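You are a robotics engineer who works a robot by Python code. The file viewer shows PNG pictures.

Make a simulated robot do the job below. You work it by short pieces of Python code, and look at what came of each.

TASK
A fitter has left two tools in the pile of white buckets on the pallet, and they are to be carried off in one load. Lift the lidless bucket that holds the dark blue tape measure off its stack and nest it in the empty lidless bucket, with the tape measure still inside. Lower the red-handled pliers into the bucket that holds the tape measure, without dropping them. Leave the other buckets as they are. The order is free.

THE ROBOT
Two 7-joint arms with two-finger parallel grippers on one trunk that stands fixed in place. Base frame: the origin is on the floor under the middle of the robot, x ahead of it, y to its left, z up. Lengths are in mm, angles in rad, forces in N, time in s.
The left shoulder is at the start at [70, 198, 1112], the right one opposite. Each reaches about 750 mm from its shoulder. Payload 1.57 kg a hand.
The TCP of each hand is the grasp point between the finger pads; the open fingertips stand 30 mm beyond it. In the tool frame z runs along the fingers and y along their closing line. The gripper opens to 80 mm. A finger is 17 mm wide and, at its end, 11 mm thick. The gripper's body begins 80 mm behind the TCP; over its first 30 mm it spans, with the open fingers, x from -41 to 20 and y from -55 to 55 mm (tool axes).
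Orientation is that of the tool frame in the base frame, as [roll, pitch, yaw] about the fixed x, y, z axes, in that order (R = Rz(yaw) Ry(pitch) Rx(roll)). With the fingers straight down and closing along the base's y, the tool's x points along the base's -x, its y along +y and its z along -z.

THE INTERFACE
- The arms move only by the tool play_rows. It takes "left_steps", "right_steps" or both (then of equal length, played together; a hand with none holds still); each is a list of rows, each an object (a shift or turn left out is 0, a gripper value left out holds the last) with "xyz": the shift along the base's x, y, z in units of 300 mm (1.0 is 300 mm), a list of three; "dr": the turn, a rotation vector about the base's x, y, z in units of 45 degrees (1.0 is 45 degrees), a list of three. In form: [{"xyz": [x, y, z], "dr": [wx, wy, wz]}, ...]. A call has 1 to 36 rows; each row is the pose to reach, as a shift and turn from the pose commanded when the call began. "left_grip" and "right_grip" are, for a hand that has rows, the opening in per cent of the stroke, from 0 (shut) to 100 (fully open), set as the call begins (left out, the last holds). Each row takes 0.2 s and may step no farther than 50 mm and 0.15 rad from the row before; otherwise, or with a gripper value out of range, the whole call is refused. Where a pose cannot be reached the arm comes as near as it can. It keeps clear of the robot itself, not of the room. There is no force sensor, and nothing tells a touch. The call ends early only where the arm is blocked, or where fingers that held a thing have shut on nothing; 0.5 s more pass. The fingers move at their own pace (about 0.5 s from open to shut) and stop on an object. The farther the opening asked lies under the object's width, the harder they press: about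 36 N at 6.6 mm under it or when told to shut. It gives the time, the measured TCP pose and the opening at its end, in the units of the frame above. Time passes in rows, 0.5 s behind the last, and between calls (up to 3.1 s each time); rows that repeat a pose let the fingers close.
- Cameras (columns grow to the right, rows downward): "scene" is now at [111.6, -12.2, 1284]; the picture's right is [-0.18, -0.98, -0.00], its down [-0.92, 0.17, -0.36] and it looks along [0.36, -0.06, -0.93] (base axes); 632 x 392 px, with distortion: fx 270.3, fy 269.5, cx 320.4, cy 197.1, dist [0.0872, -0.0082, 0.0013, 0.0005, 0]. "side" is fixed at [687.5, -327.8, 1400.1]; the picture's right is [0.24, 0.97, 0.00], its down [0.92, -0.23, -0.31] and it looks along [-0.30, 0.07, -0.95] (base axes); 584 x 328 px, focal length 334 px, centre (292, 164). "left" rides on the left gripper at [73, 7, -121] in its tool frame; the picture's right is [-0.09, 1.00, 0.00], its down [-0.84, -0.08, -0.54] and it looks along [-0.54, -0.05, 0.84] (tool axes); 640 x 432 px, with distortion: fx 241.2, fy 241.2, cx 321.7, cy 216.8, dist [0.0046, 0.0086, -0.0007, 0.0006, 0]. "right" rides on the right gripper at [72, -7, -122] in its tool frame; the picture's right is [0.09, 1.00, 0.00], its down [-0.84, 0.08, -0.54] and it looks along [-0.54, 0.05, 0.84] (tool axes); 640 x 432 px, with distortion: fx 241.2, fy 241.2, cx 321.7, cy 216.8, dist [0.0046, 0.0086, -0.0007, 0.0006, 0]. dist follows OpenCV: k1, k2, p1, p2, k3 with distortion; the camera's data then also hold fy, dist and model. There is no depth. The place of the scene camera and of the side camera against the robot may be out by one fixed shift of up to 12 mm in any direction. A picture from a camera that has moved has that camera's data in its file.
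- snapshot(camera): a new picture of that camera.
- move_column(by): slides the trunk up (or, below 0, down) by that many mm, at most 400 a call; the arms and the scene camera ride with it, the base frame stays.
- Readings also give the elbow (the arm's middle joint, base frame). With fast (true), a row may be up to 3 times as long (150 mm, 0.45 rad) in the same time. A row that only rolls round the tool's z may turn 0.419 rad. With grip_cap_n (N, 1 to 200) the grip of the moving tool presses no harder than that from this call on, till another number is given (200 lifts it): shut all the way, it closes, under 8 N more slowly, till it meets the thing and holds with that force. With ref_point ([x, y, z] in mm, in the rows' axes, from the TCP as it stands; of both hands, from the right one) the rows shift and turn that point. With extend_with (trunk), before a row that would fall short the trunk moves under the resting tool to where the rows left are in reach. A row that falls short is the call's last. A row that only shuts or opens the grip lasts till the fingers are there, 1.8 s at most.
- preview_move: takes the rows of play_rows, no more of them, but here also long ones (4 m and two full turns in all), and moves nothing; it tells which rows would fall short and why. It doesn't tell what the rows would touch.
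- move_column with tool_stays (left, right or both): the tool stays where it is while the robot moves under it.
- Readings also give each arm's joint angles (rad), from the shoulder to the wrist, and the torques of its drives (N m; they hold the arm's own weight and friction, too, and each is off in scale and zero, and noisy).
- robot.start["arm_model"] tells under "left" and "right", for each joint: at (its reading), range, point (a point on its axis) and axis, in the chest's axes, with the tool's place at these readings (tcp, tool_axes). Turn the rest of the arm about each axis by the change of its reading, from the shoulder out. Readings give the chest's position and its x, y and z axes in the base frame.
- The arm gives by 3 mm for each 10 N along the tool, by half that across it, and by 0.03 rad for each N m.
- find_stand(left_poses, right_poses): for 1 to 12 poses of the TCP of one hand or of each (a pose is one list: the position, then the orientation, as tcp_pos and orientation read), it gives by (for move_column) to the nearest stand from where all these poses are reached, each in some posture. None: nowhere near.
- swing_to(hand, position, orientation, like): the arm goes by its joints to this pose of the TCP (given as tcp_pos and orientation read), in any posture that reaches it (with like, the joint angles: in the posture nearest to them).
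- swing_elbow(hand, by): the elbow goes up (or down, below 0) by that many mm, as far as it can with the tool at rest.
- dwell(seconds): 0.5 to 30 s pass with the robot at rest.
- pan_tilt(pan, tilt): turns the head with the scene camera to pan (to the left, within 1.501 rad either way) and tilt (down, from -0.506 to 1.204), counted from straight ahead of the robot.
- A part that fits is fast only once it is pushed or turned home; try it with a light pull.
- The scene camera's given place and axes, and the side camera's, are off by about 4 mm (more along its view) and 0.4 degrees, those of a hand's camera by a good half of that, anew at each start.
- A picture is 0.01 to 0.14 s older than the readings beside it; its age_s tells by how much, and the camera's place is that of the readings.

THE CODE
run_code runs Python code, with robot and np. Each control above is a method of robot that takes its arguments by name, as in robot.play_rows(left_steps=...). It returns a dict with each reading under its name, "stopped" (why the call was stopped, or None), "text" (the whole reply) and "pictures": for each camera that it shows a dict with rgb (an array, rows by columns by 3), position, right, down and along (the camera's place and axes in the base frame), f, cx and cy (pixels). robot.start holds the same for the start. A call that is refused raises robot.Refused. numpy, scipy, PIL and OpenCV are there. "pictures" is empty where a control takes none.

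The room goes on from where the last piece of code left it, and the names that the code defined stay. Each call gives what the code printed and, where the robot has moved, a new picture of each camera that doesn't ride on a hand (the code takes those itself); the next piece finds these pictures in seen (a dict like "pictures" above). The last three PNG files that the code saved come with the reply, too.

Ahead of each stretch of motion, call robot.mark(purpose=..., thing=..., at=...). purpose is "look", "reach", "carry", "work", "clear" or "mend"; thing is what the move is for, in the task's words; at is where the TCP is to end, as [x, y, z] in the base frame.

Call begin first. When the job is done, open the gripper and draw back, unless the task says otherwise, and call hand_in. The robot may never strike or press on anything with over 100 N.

Request:
begin()

```text
The code runs in /workdir/runs/start0.
time_s: 0.0
left_tcp_pos: [390.2, -3.7, 790.8]
left_orientation: [-3.141, -0.002, 3.141]
left_grip_width: 79.9
left_joint angles: [0.513, 0.126, -0.956, 1.852, 0.538, -2.009, 1.117]
left_joint torques: [8.65, -3.51, 2.89, 4.59, -0.64, 0.04, 0.05]
left_elbow: [209.7, 203.5, 901.6]
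right_tcp_pos: [240.6, -307.6, 728.5]
right_orientation: [3.141, 0.001, 3.141]
right_grip_width: 79.8
right_joint angles: [-1.133, 1.134, 0.312, 2.487, 0.744, -1.255, 0.738]
right_joint torques: [1.05, 2.43, 3.74, 4.42, -1.02, -0.07, -0.07]
right_elbow: [-7.6, -428.4, 1047.4]
trunk travel left (down, up): [-685.0, 255.0]
chest position: [2.0, -1.9, 1111.4]
chest axes: [[1.0, 0.0, -0.0014], [0.0, 1.0, 0.0012], [0.0014, -0.0012, 1.0]]
head pan, tilt: [-0.178, 1.201]
at 0 s; pictures: scene, side
```

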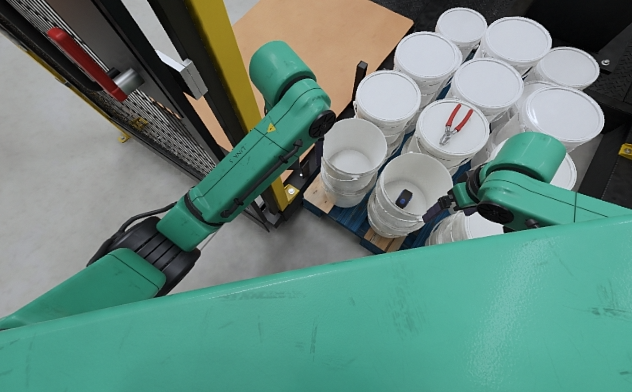

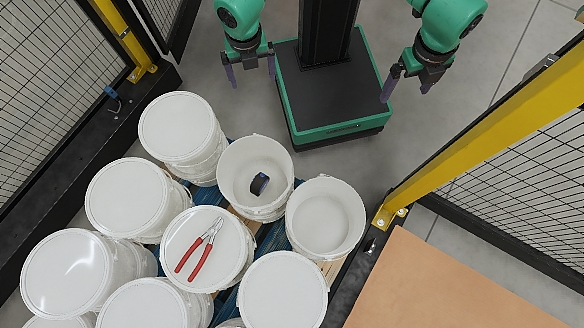

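```python
import cv2, json
from PIL import Image
print(robot.start.keys())
print(robot.start['arm_model'])
P0={}
for c in ['scene','side','left','right']:
    r=robot.snapshot(camera=c)
    p=r['pictures'][c]; P0[c]=p
    print(c,{k:v for k,v in p.items() if k!='rgb'})
def crop(p,box,s,name):
    im=Image.fromarray(p['rgb'] if isinstance(p,dict) else p).crop(box)
    im=im.resize((im.width*s,im.height*s),Image.BICUBIC); im.save(name)
crop(P0['scene'],(300,80,520,260),5,'a.png')
crop(P0['side'],(140,110,390,310),5,'b.png')
Image.fromarray(np.vstack([P0['left']['rgb'],P0['right']['rgb']])).save('c.png')
```

```text
dict_keys(['stopped', 'text', 'time_s', 'left_tcp_pos', 'left_orientation', 'left_grip_width', 'left_joint angles', 'left_joint torques', 'left_elbow', 'right_tcp_pos', 'right_orientation', 'right_grip_width', 'right_joint angles', 'right_joint torques', 'right_elbow', 'trunk travel left (down, up)', 'chest position', 'chest axes', 'head pan, tilt', 'pictures', 'arm_model'])
{'left': {'at': [0.51278, 0.12601, -0.95661, 1.85127, 0.53809, -2.0094, 1.11736], 'range': [[-1.15192, 2.96706], [-0.40143, 2.56563], [-2.56563, 2.56563], [0.03491, 2.51327], [-2.86234, 2.86234], [-2.00713, 2.00713], [-3.00197, 3.00197]], 'point': [[68.4, 134.8, 0.2], [68.4, 199.7, 0.2], [105.0, 209.0, -64.6], [205.7, 208.3, -210.3], [259.1, 131.1, -192.9], [387.4, -1.5, -110.1], [387.5, -1.5, -165.1]], 'axis': [[0.0, -1.0, 0.0012], [0.8707, 0.0006, 0.4919], [-0.488, -0.1246, 0.8639], [-0.6759, -0.5723, -0.4643], [-0.3956, 0.8134, -0.4266], [-0.8991, -0.4378, -0.0009], [-0.0017, 0.0015, 1.0]], 'slides': [False, False, False, False, False, False, False], 'tcp': [387.8, -1.8, -320.1], 'tool_axes': [[-1.0, 0.0003, -0.0017], [0.0003, 1.0, -0.0015], [0.0017, -0.0015, -1.0]]}, 'right': {'at': [-1.13202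, 1.13411, 0.31172, 2.4864, 0.74316, -1.25507, 0.73758], 'range': [[-1.15192, 2.96706], [-0.40143, 2.56563], [-2.56563, 2.56563], [0.03491, 2.51327], [-2.86234, 2.86234], [-2.00713, 2.00713], [-3.00197, 3.00197]], 'point': [[68.4, -132.2, 0.6], [68.4, -197.1, 0.6], [39.7, -265.0, -12.8], [-8.9, -427.2, -64.8], [63.3, -387.1, -112.5], [238.4, -305.6, -172.5], [238.5, -305.7, -227.5]], 'axis': [[0.0, -1.0, 0.0012], [-0.4261, 0.0011, 0.9047], [-0.3826, -0.9064, -0.1791], [0.6496, -0.4017, 0.6454], [0.7037, 0.6391, -0.3104], [0.6731, -0.7396, 0.0031], [0.0021, -0.0023, -1.0]], 'slides': [False, False, False, False, False, False, False], 'tcp': [238.8, -306.1, -382.5], 'tool_axes': [[-1.0, -0.0008, -0.0021], [-0.0008, 1.0, -0.0023], [0.0021, -0.0023, -1.0]]}}
scene {'position': array([ 111.6,  -12.2, 1284. ]), 'right': array([-1.766e-01, -9.843e-01, -9.000e-04]), 'down': array([-0.9179,  0.165 , -0.3609]), 'along': array([ 0.3553, -0.0629, -0.9326]), 'f': 270.3, 'cx': 320.4, 'cy': 197.1, 'fy': 269.5, 'dist': array([ 0.0872, -0.0082,  0.0013,  0.0005,  0.    ]), 'model': 'radial', 'age_s': 0.043}
side {'position': array([ 687.5, -327.8, 1400.1]), 'right': array([0.2366, 0.9716, 0.    ]), 'down': array([ 0.9246, -0.2252, -0.3073]), 'along': array([-0.2986,  0.0727, -0.9516]), 'f': 333.5, 'cx': 292.0, 'cy': 164.0, 'age_s': 0.044}
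left {'position': array([316.3,   2.8, 913. ]), 'right': array([9.140e-02, 9.958e-01, 7.000e-04]), 'down': array([ 0.8369, -0.0772,  0.5419]), 'along': array([ 0.5397, -0.049 , -0.8404]), 'f': 241.2, 'cx': 321.7, 'cy': 216.8, 'fy': 241.2, 'dist': array([ 0.0046,  0.0086, -0.0007,  0.0006,  0.    ]), 'model': 'radial', 'age_s': 0.031}
right {'position': array([ 168.6, -313.9,  850. ]), 'right': array([-9.270e-02,  9.957e-01,  2.000e-04]), 'down': array([0.8375, 0.0778, 0.541 ]), 'along': array([ 0.5386,  0.0503, -0.8411]), 'f': 241.2, 'cx': 321.7, 'cy': 216.8, 'fy': 241.2, 'dist': array([ 0.0046,  0.0086, -0.0007,  0.0006,  0.    ]), 'model': 'radial', 'age_s': 0.018}
at 0 s; pictures: a.png, b.png, c.png
```

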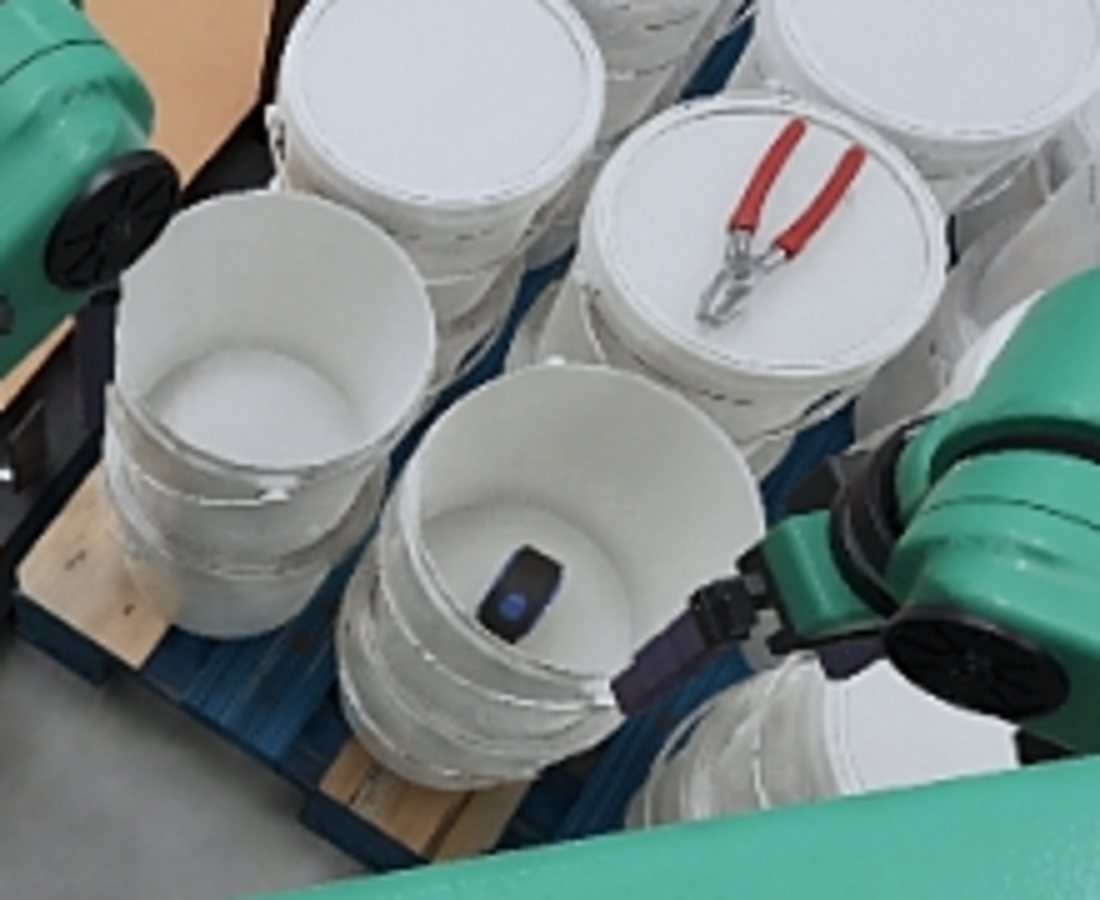

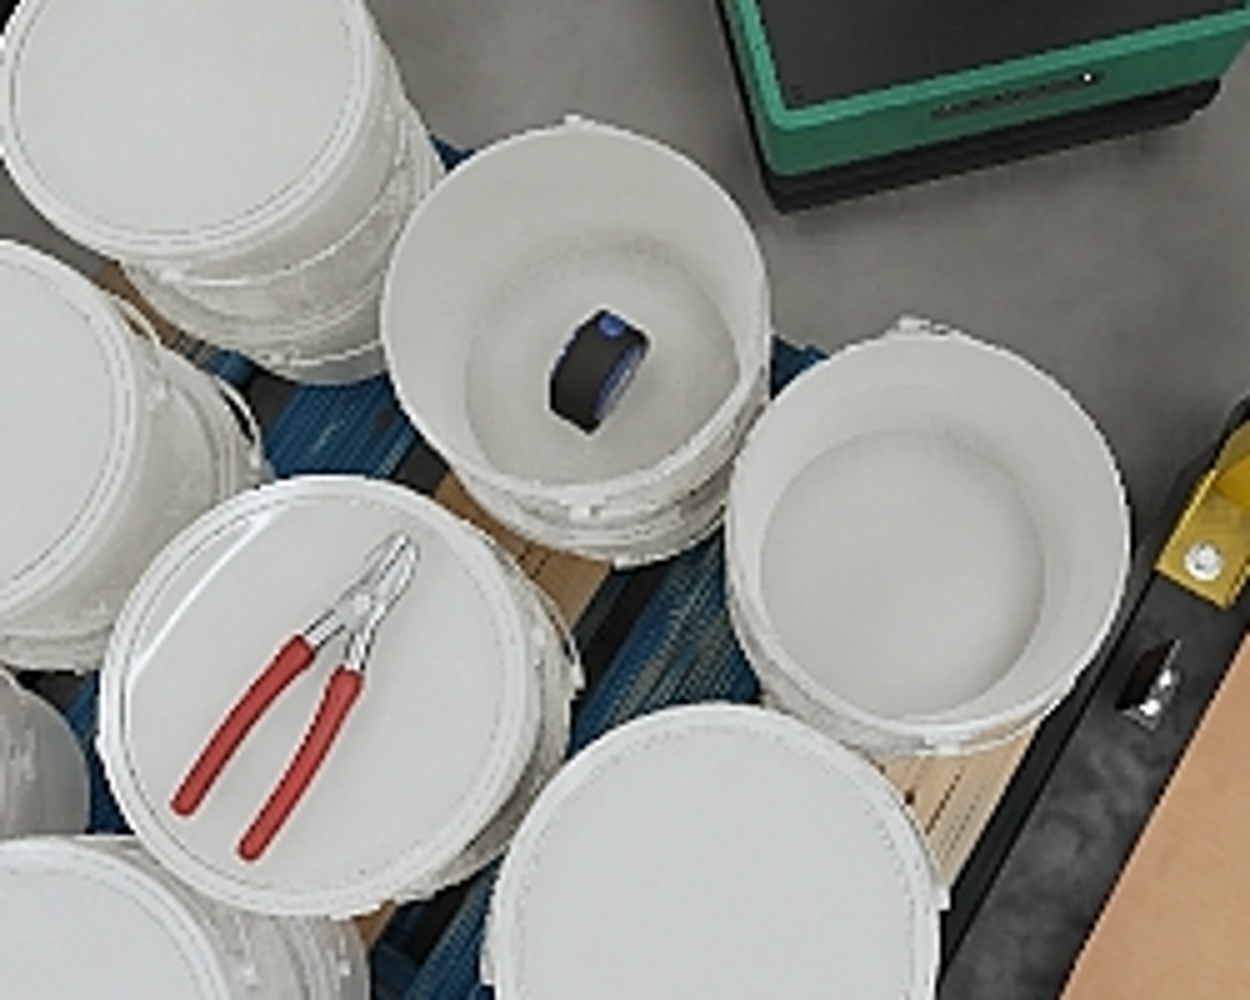

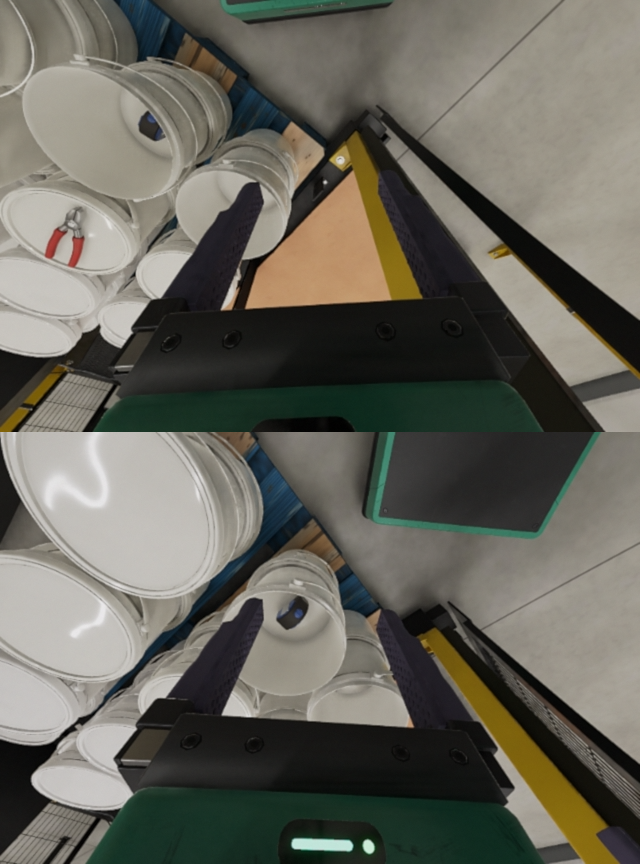

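```python
from scipy.optimize import least_squares
from scipy.spatial.transform import Rotation as Rot
def Kd(p):
    return np.array([[p['f'],0,p['cx']],[0,p.get('fy',p['f']),p['cy']],[0,0,1.]]), np.array(p.get('dist',np.zeros(5)),float)
def Rc(p):
    R=np.array([p['right'],p['down'],p['along']],float)
    u,s,vt=np.linalg.svd(R); return u@vt
def proj(p,X):
    X=np.atleast_2d(np.array(X,float)); K,d=Kd(p)
    c=(X-p['position'])@Rc(p).T
    return cv2.projectPoints(c,np.zeros(3),np.zeros(3),K,d)[0].reshape(-1,2)
def ray(p,uv):
    K,d=Kd(p); uv=np.atleast_2d(np.array(uv,float))
    n=cv2.undistortPoints(uv.reshape(-1,1,2),K,d).reshape(-1,2)
    v=np.c_[n,np.ones(len(n))]@Rc(p); return v/np.linalg.norm(v,axis=1)[:,None]
def onz(p,uv,z):
    v=ray(p,uv); return p['position']+v*((z-p['position'][2])/v[:,2])[:,None]
def tri(obs):
    A=np.zeros((3,3));b=np.zeros(3)
    for p,uv in obs:
        v=ray(p,uv)[0];M=np.eye(3)-np.outer(v,v);A+=M;b+=M@p['position']
    X=np.linalg.solve(A,b)
    return X,[np.round(proj(p,X)[0]-uv,1) for p,uv in obs]
def view(p,box,s,name,curves=(),pts=(),grid=True,gain=None):
    x0,y0,x1,y1=box
    a=p['rgb'][y0:y1,x0:x1]
    if gain: a=np.clip((a.astype(float)-gain[0])*255/(gain[1]-gain[0]),0,255).astype(np.uint8)
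    im=cv2.resize(a,None,fx=s,fy=s,interpolation=cv2.INTER_CUBIC).copy()
    T=lambda uv:((np.array(uv)-[x0,y0]+.5)*s-.5)
    if grid:
        for x in range((x0//10+1)*10,x1,10):
            X=int(T([x,0])[0]); cv2.line(im,(X,0),(X,8),(255,255,0),1)
            if x%20==0: cv2.putText(im,str(x),(X-12,20),0,.4,(255,0,0),1)
        for y in range((y0//10+1)*10,y1,10):
            Y=int(T([0,y])[1]); cv2.line(im,(0,Y),(8,Y),(255,255,0),1)
            if y%20==0: cv2.putText(im,str(y),(10,Y+4),0,.4,(255,0,0),1)
    cols=[(255,0,0),(0,200,0),(0,0,255),(255,0,255),(0,200,200),(255,128,0)]
    for i,c in enumerate(curves):
        for q in T(proj(p,c)):
            if np.all(np.abs(q)<1e4): cv2.circle(im,(int(round(q[0])),int(round(q[1]))),1,cols[i%6],-1)
    for q in pts:
        q=T(q); cv2.circle(im,(int(round(q[0])),int(round(q[1]))),3,(255,0,255),1)
    Image.fromarray(im).save(name)
def circ(x,y,z,r,n=72):
    t=np.linspace(0,2*np.pi,n,endpoint=False); return np.c_[x+r*np.cos(t),y+r*np.sin(t),np.full(n,z)]
def un(pts,o,s): return (np.array(pts,float)+.5)/s-.5+o
def fitc(obs,x0):
    def f(q):
        out=[]
        for p,uv in obs:
            X=onz(p,uv,q[2]); out+=list(np.hypot(X[:,0]-q[0],X[:,1]-q[1])-q[3])
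        return out
    r=least_squares(f,x0); return r.x,np.round(r.fun,1)
A_sc=un([(560,364),(660,385),(735,455),(763,520),(397,510),(425,425),(480,382),(430,600),(500,665),(570,688)],(300,80),5)
A_si=un([(580,122),(680,150),(750,230),(770,310),(740,410),(660,478),(570,495),(470,465),(400,385),(383,310),(410,210),(490,142)],(140,110),5)
B_sc=un([(270,190),(360,215),(420,280),(435,340),(410,415),(350,462),(270,474),(180,440),(125,380),(116,320),(190,208)],(300,80),5)
B_si=un([(930,333),(1030,360),(1105,435),(1131,530),(1100,635),(1030,705),(930,732),(820,700),(750,625),(726,530),(760,420),(840,352)],(140,110),5)
C_sc=un([(740,94),(850,125),(925,195),(946,260),(910,340),(790,378),(680,345),(600,275),(582,215),(620,140)],(300,80),5)
C_si=un([(330,475),(440,505),(520,590),(541,690),(500,820),(420,892),(320,917),(200,880),(120,795),(100,700),(140,580),(230,497)],(140,110),5)
for n,a,b in [('A',A_sc,A_si),('B',B_sc,B_si),('C',C_sc,C_si)]:
    print(n,*fitc([(P0['scene'],a),(P0['side'],b)],[450,-300,550,100]))
view(P0['left'],(0,20,320,290),4,'a.png')
view(P0['right'],(190,100,430,300),5,'b.png')
```

```text
A [ 400.24788594 -363.88300119  507.12597566  109.85759897] [ 0.9  3.1 -0.2 -0.1  2.4  1.9  0.9  0.9  2.4  1.5 -0.7 -2.5 -4.5 -2.3
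  0.   0.4 -1.3 -2.3 -2.4 -1.1  2.   0.9]
B [ 567.58875315 -207.2782204   512.49573722  106.73852025] [ 1.3 -0.1 -2.7 -2.1 -0.2  1.7  1.2 -1.8 -0.5 -2.3  1.2 -0.5  1.3  2.
  1.1 -1.6 -1.2 -0.1  1.3  1.9  1.2 -0.3 -1. ]
C [ 575.20498706 -533.28850597  519.54571145  111.43881766] [-0.6 -2.6 -0.9  2.   2.8 -0.9 -4.9  0.3  2.6 -1.1 -1.4 -2.5 -0.2  1.3
  3.5  2.6 -0.7 -4.2 -0.6  1.8  2.   1.9]
at 0 s; pictures: a.png, b.png
```

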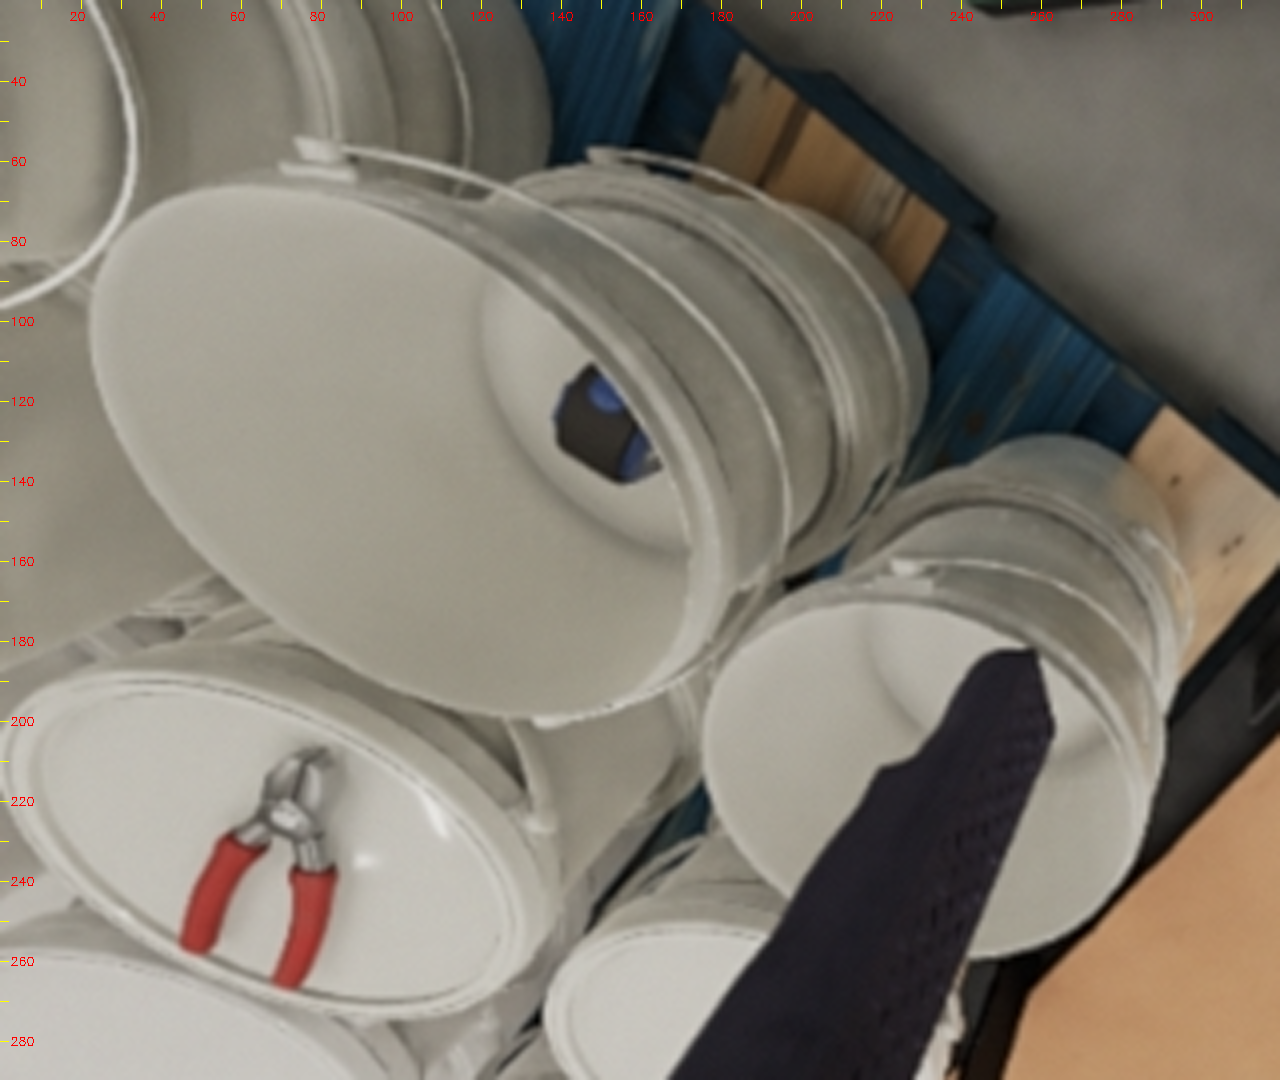

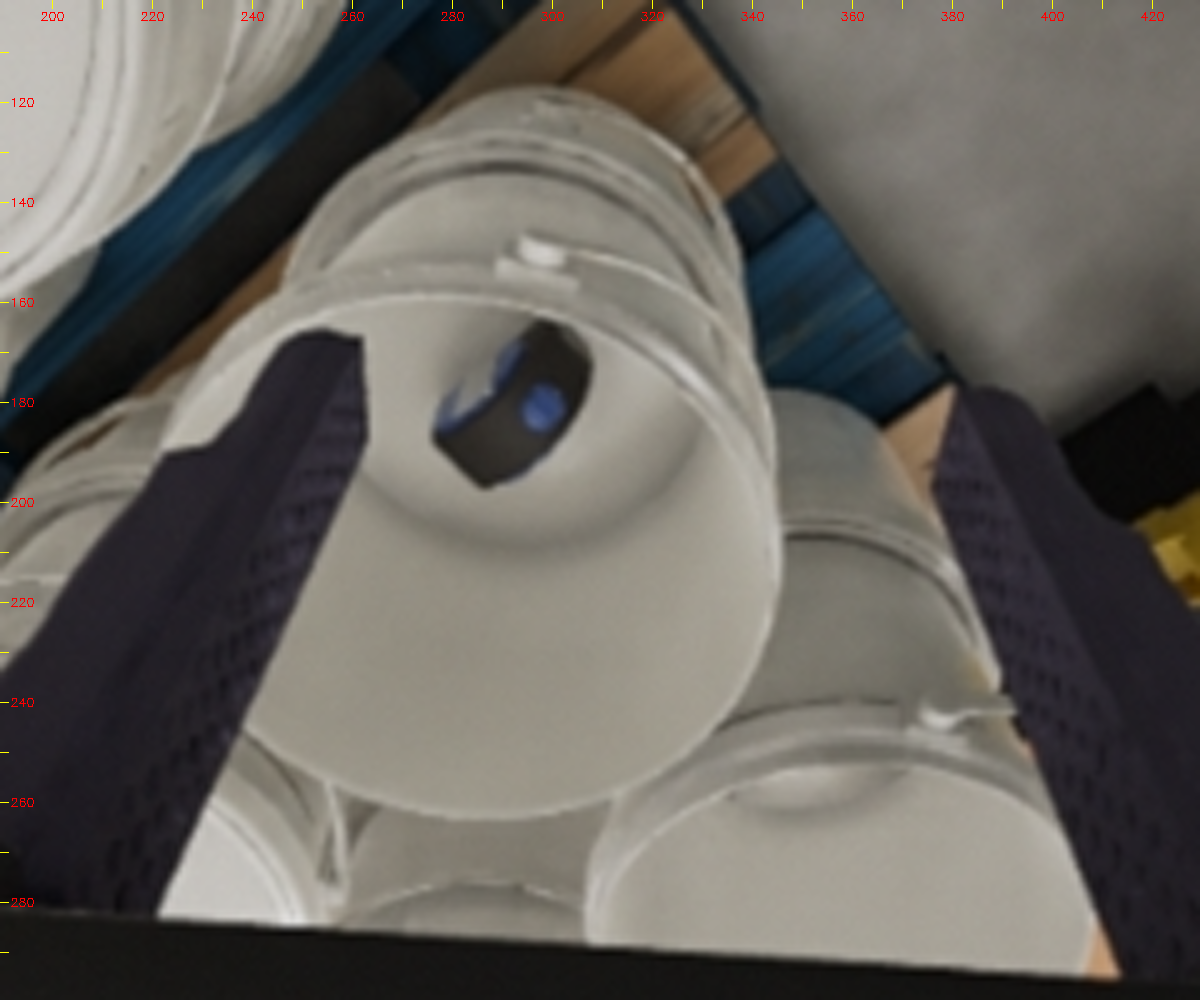

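```python
A_l=un([(260,184),(150,205),(90,320),(125,450),(210,575),(340,675),(480,715),(600,708),(670,655),(696,550),(670,440),(580,320),(480,245),(370,197)],(0,20),4)
B_l=un([(860,602),(760,632),(704,735),(730,825),(785,890),(985,957),(1080,925),(1135,840),(1110,745),(1040,665),(950,615)],(0,20),4)
A_r=un([(430,291),(550,305),(660,365),(745,455),(778,560),(760,660),(700,742),(600,798),(490,821),(380,803),(280,755),(340,303)],(190,100),5)
B_r=un([(870,757),(760,772),(660,825),(603,920),(980,775),(1060,830)],(190,100),5)
for n,obs in [('A',[(P0['left'],A_l),(P0['right'],A_r)]),('B',[(P0['left'],B_l),(P0['right'],B_r)]),
  ('A4',[(P0['left'],A_l),(P0['right'],A_r),(P0['scene'],A_sc),(P0['side'],A_si)]),('B4',[(P0['left'],B_l),(P0['right'],B_r),(P0['scene'],B_sc),(P0['side'],B_si)])]:
    print(n,*fitc(obs,[450,-300,550,100]))
view(P0['side'],(205,120,375,275),7,'a.png',gain=(110,240))
view(P0['scene'],(310,105,465,245),8,'b.png',gain=(90,230))
view(P0['side'],(155,195,265,305),9,'c.png')
```

```text
A [ 396.25305513 -362.06554812  509.50020752  106.63197013] [-3.5 -1.8 -1.1  0.5  6.2  9.   2.2  0.5 -1.  -0.7  2.8  2.6  0.9 -1.
 -1.7  0.6  0.6  2.3  2.2  0.9 -0.9 -3.5 -2.5 -4.8 -6.1 -2.5]
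B [ 565.07567271 -202.70807622  507.8292851   105.44315659] [-1.3  0.3 -0.  -0.9 -0.   2.6  2.3  0.7 -5.1 -5.8 -3.   4.1  3.1  0.1
 -5.5  5.2  3.2]
A4 [ 399.00905588 -364.50950339  505.72271536  109.03532791] [-3.  -1.  -0.5  0.5  5.3  7.  -0.8 -3.1 -4.6 -3.7  0.6  1.4  0.4 -1.
 -2.9  0.1  0.7  2.8  2.9  1.5 -0.7 -3.9 -3.7 -6.8 -8.8 -4.1  3.6  5.4
  1.2  0.7  3.8  4.2  3.6  1.3  2.1  0.9 -0.3 -1.7 -3.1 -0.5  2.   2.3
  0.4 -1.1 -1.8 -0.8  2.1  1. ]
B4 [ 567.68918552 -205.65311229  507.33076168  106.85980544] [-0.2 -0.1 -2.7 -5.  -4.8 -0.9  0.7  1.2 -3.2 -3.6 -1.1  4.8  2.4 -2.2
 -9.5  6.9  5.5  5.4  4.6  1.3  0.5  0.2  0.2 -1.8 -5.3 -3.3 -3.9  3.6
  0.5  1.7  1.8  0.6 -2.3 -1.7 -0.1  2.   3.1  2.8  1.4  0.5]
at 0 s; pictures: a.png, b.png, c.png
```

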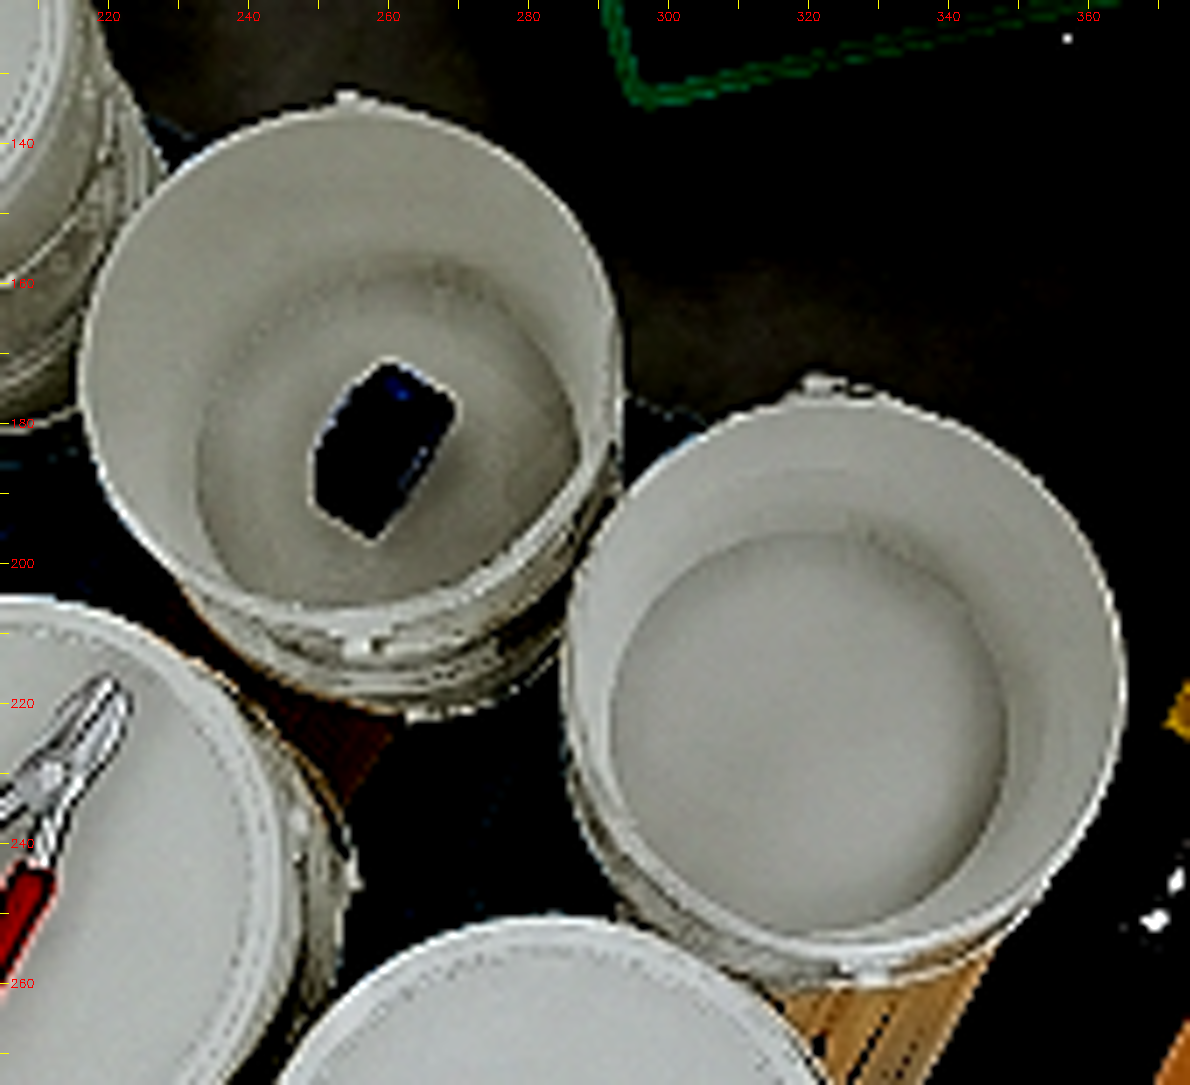

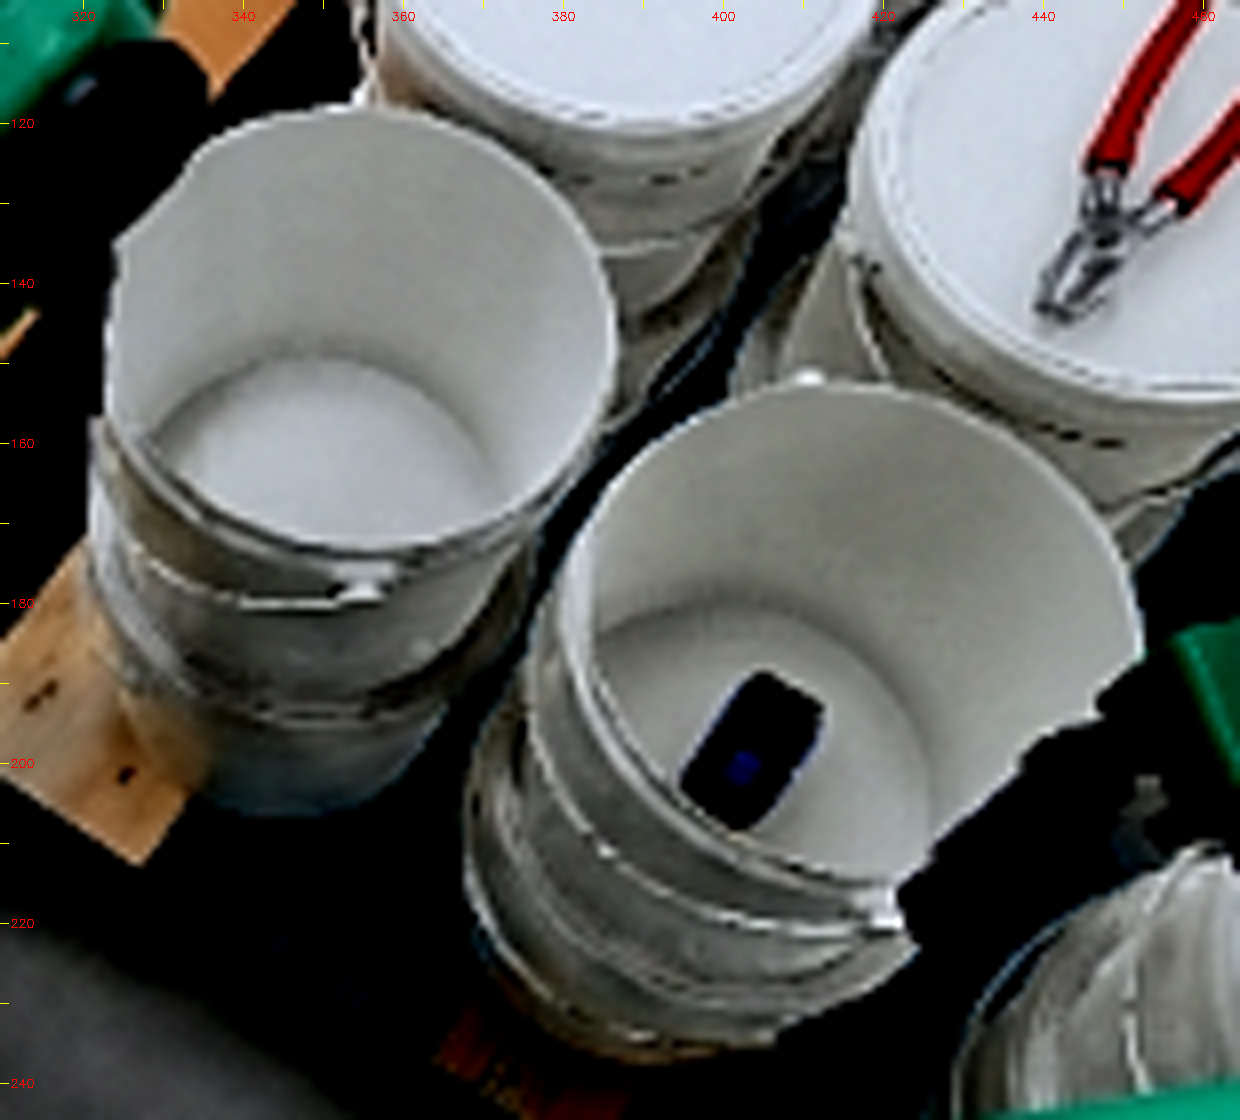

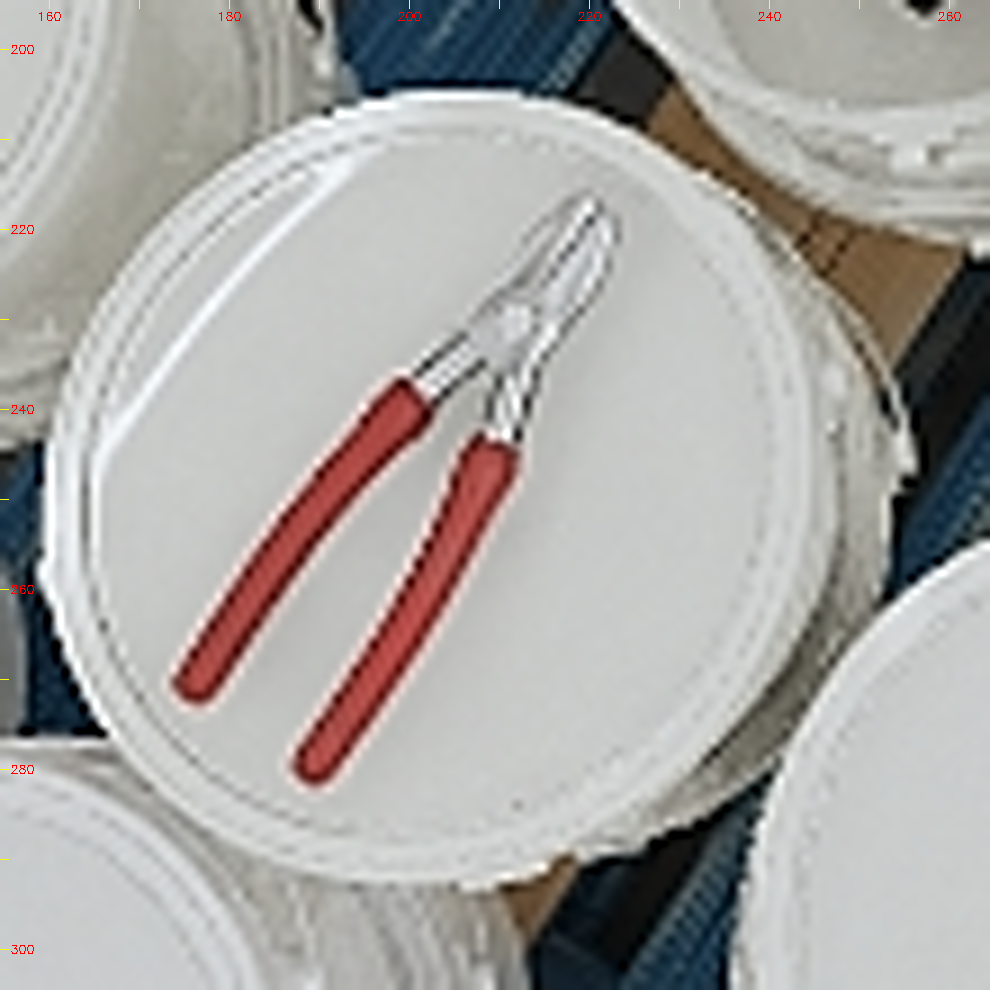

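```python
si=lambda pts:un(pts,(205,120),7)
sc=lambda pts:un(pts,(310,105),8)
Af_si=si([(400,256),(300,290),(220,375),(195,480),(225,580),(500,290),(560,365),(582,445)])
Af_sc=sc([(600,635),(670,605),(750,598),(830,625),(895,685),(930,780)])
Bf_si=si([(810,530),(700,565),(628,645),(610,740),(650,855),(920,560),(990,645),(1008,730),(975,845),(900,912)])
Bf_sc=sc([(150,440),(220,375),(310,352),(400,372),(465,425),(497,490)])
Af_r=un([(365,480),(440,535),(530,550),(620,525),(680,475),(700,430)],(190,100),5)
Af_l=un([(490,290),(480,360),(510,440),(570,505),(640,548),(685,555)],(0,20),4)
print('Af',*fitc([(P0['scene'],Af_sc),(P0['side'],Af_si)],[400,-360,330,90]))
print('Af4',*fitc([(P0['scene'],Af_sc),(P0['side'],Af_si),(P0['right'],Af_r),(P0['left'],Af_l)],[400,-360,330,90]))
print('Bf',*fitc([(P0['scene'],Bf_sc),(P0['side'],Bf_si)],[560,-200,330,90]))
pl=lambda pts:un(pts,(155,195),9)
s5=lambda pts:un(pts,(300,80),5)
l4=lambda pts:un(pts,(0,20),4)
r5=lambda pts:un(pts,(190,100),5)
for n,a,b,c in [('tip',(598,205),(708,320),(318,752)),('pivot',(515,325),(742,268),(285,815)),('h1s',(412,392),(785,250),(243,842)),('h2s',(497,445),(742,230),(313,872)),('h1e',(192,690),(857,152),(195,945)),('h2e',(314,770),(797,125),(288,982))]:
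    print(n,*tri([(P0['side'],pl(a)),(P0['scene'],s5(b)),(P0['left'],l4(c))]), tri([(P0['side'],pl(a)),(P0['scene'],s5(b))])[0])
print('button',*tri([(P0['side'],si((397,388))),(P0['scene'],sc((743,765))),(P0['right'],r5((541,408))),(P0['left'],l4((607,392)))]))
print('lugA near',*tri([(P0['side'],si((347,97))),(P0['scene'],sc((885,915))),(P0['right'],r5((541,252))),(P0['left'],l4((318,150)))]))
print('lugA far',*tri([(P0['side'],si((358,645))),(P0['scene'],sc((810,378))),(P0['left'],l4((552,722)))]))
print('lugB near',*tri([(P0['side'],si((818,383))),(P0['scene'],sc((360,590))),(P0['right'],r5((938,718))),(P0['left'],l4((905,568)))]))
print('lugB far',*tri([(P0['side'],si((868,975))),(P0['scene'],sc((362,97)))]))
```

```text
Af [ 398.29072164 -364.12091696  346.15431957   91.23864608] [-0.9 -1.4  1.3  1.8 -0.3 -3.7  4.4 -0.9 -2.8 -0.5  4.3  2.  -1.9 -1.5]
Af4 [ 397.35868416 -364.93680997  330.12938765   93.88997343] [ 1.1  3.2  7.6  8.6  5.6 -0.6  6.6  1.1 -2.1 -1.7  1.4  3.4 -2.1 -3.2
 -6.8 -4.4 -3.9 -2.4  0.5 -0.1 -6.4 -2.4  0.3 -0.3  0.4 -3.4]
Bf [ 567.39653336 -206.59178594  341.66465841   90.05123485] [ 0.2 -0.2  0.6  0.5 -0.7 -1.  -0.  -1.7 -0.2  0.4  2.1  2.2  0.5 -1.1
 -1.2 -0.5]
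tip [ 511.77966947 -477.00266034  518.49135231] [array([0.4, 0.5]), array([-0.2,  1.5]), array([-1.2,  2. ])] [ 512.49668655 -475.46276396  526.46792137]
pivot [ 540.99728111 -505.57833991  525.56121597] [array([0.1, 0.3]), array([-0.3,  1.6]), array([-0.8,  2.2])] [ 541.77443839 -503.59183875  533.53661903]
h1s [ 552.74411473 -537.90765038  523.29294855] [array([0.1, 0.5]), array([-0.5,  0.9]), array([-1.5,  0.9])] [ 552.37559456 -536.59954799  528.9894237 ]
h2s [ 573.14531709 -516.68378507  523.28404062] [array([0.1, 0.5]), array([-0.5,  0.8]), array([-1.4,  0.8])] [ 572.57080877 -515.63389074  528.62063152]
h1e [ 617.983965   -611.25921113  519.85864531] [array([-0.1,  0.3]), array([-0.3,  1.1]), array([-0.7,  1.5])] [ 617.89044929 -608.91041845  526.24306417]
h2e [ 647.17537783 -581.03194729  520.27601569] [array([-0. ,  0.3]), array([-0.3,  1. ]), array([-0.8,  1.2])] [ 646.69734308 -579.13592141  526.1294085 ]
button [ 383.70277275 -349.28499815  392.29519639] [array([ 1.2, -0.3]), array([-0.4,  1.6]), array([-2.8,  1.7]), array([0. , 0.9])]
lugA near [ 285.37904613 -342.72760604  495.35294487] [array([ 0.5, -0.2]), array([-1. ,  1.7]), array([-2.7,  2.2]), array([-1.1,  1. ])]
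lugA far [ 515.2608855  -385.96417995  492.860486  ] [array([0.7, 0.9]), array([-0.6,  1.1]), array([-2.5,  0.8])]
lugB near [ 452.66217446 -183.6152482   492.13166984] [array([0.4, 0.1]), array([-0.2,  1.6]), array([-1.4,  2.1]), array([-0.1,  0. ])]
lugB far [ 678.27613928 -231.12406309  511.68231037] [array([-0.8, -0.2]), array([-0.6, -0.2])]
at 0 s; pictures: none, as the robot has not moved
```

```python
R0=np.diag([-1.,1,-1])
def rpy(R): return Rot.from_matrix(R).as_euler('xyz').tolist()
def Rv(v): return Rot.from_rotvec(np.array(v,float)).as_matrix()
d2r=np.pi/180
Rg=Rv([5*d2r,0,0])@R0
print(Rg[:,2])
poses=[[399,-469,505]+rpy(Rg),[399,-469,725]+rpy(Rg),[567,-310,725]+rpy(Rg),[567,-310,530]+rpy(Rg)]
print(robot.find_stand(right_poses=poses)['text'])
ax=np.array([0.712,-0.702,0]); yaw=np.arctan2(ax[1],ax[0])
for th in [0,10,15,20,30,40]:
    R=Rv([0,0,yaw])@Rv([0,-th*d2r,0])@R0
    t=np.array([568,-532,520])-25*R[:,2]
    print(th,R[:,2].round(2),robot.find_stand(right_poses=[list(t)+rpy(R)])['text'])
view(P0['scene'],(0,0,400,260),3,'a.png')
view(P0['side'],(190,0,584,328),3,'b.png')
```

```text
[ 0.          0.08715574 -0.9961947 ]
by: None
0 [ 0.  0. -1.] by: None
10 [ 0.12 -0.12 -0.98] by: None
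15 [ 0.18 -0.18 -0.97] by: None
20 [ 0.24 -0.24 -0.94] by: -400.0
30 [ 0.36 -0.35 -0.87] by: -400.0
40 [ 0.46 -0.45 -0.77] by: -400.0
at 0 s; pictures: scene, side, a.png, b.png
```

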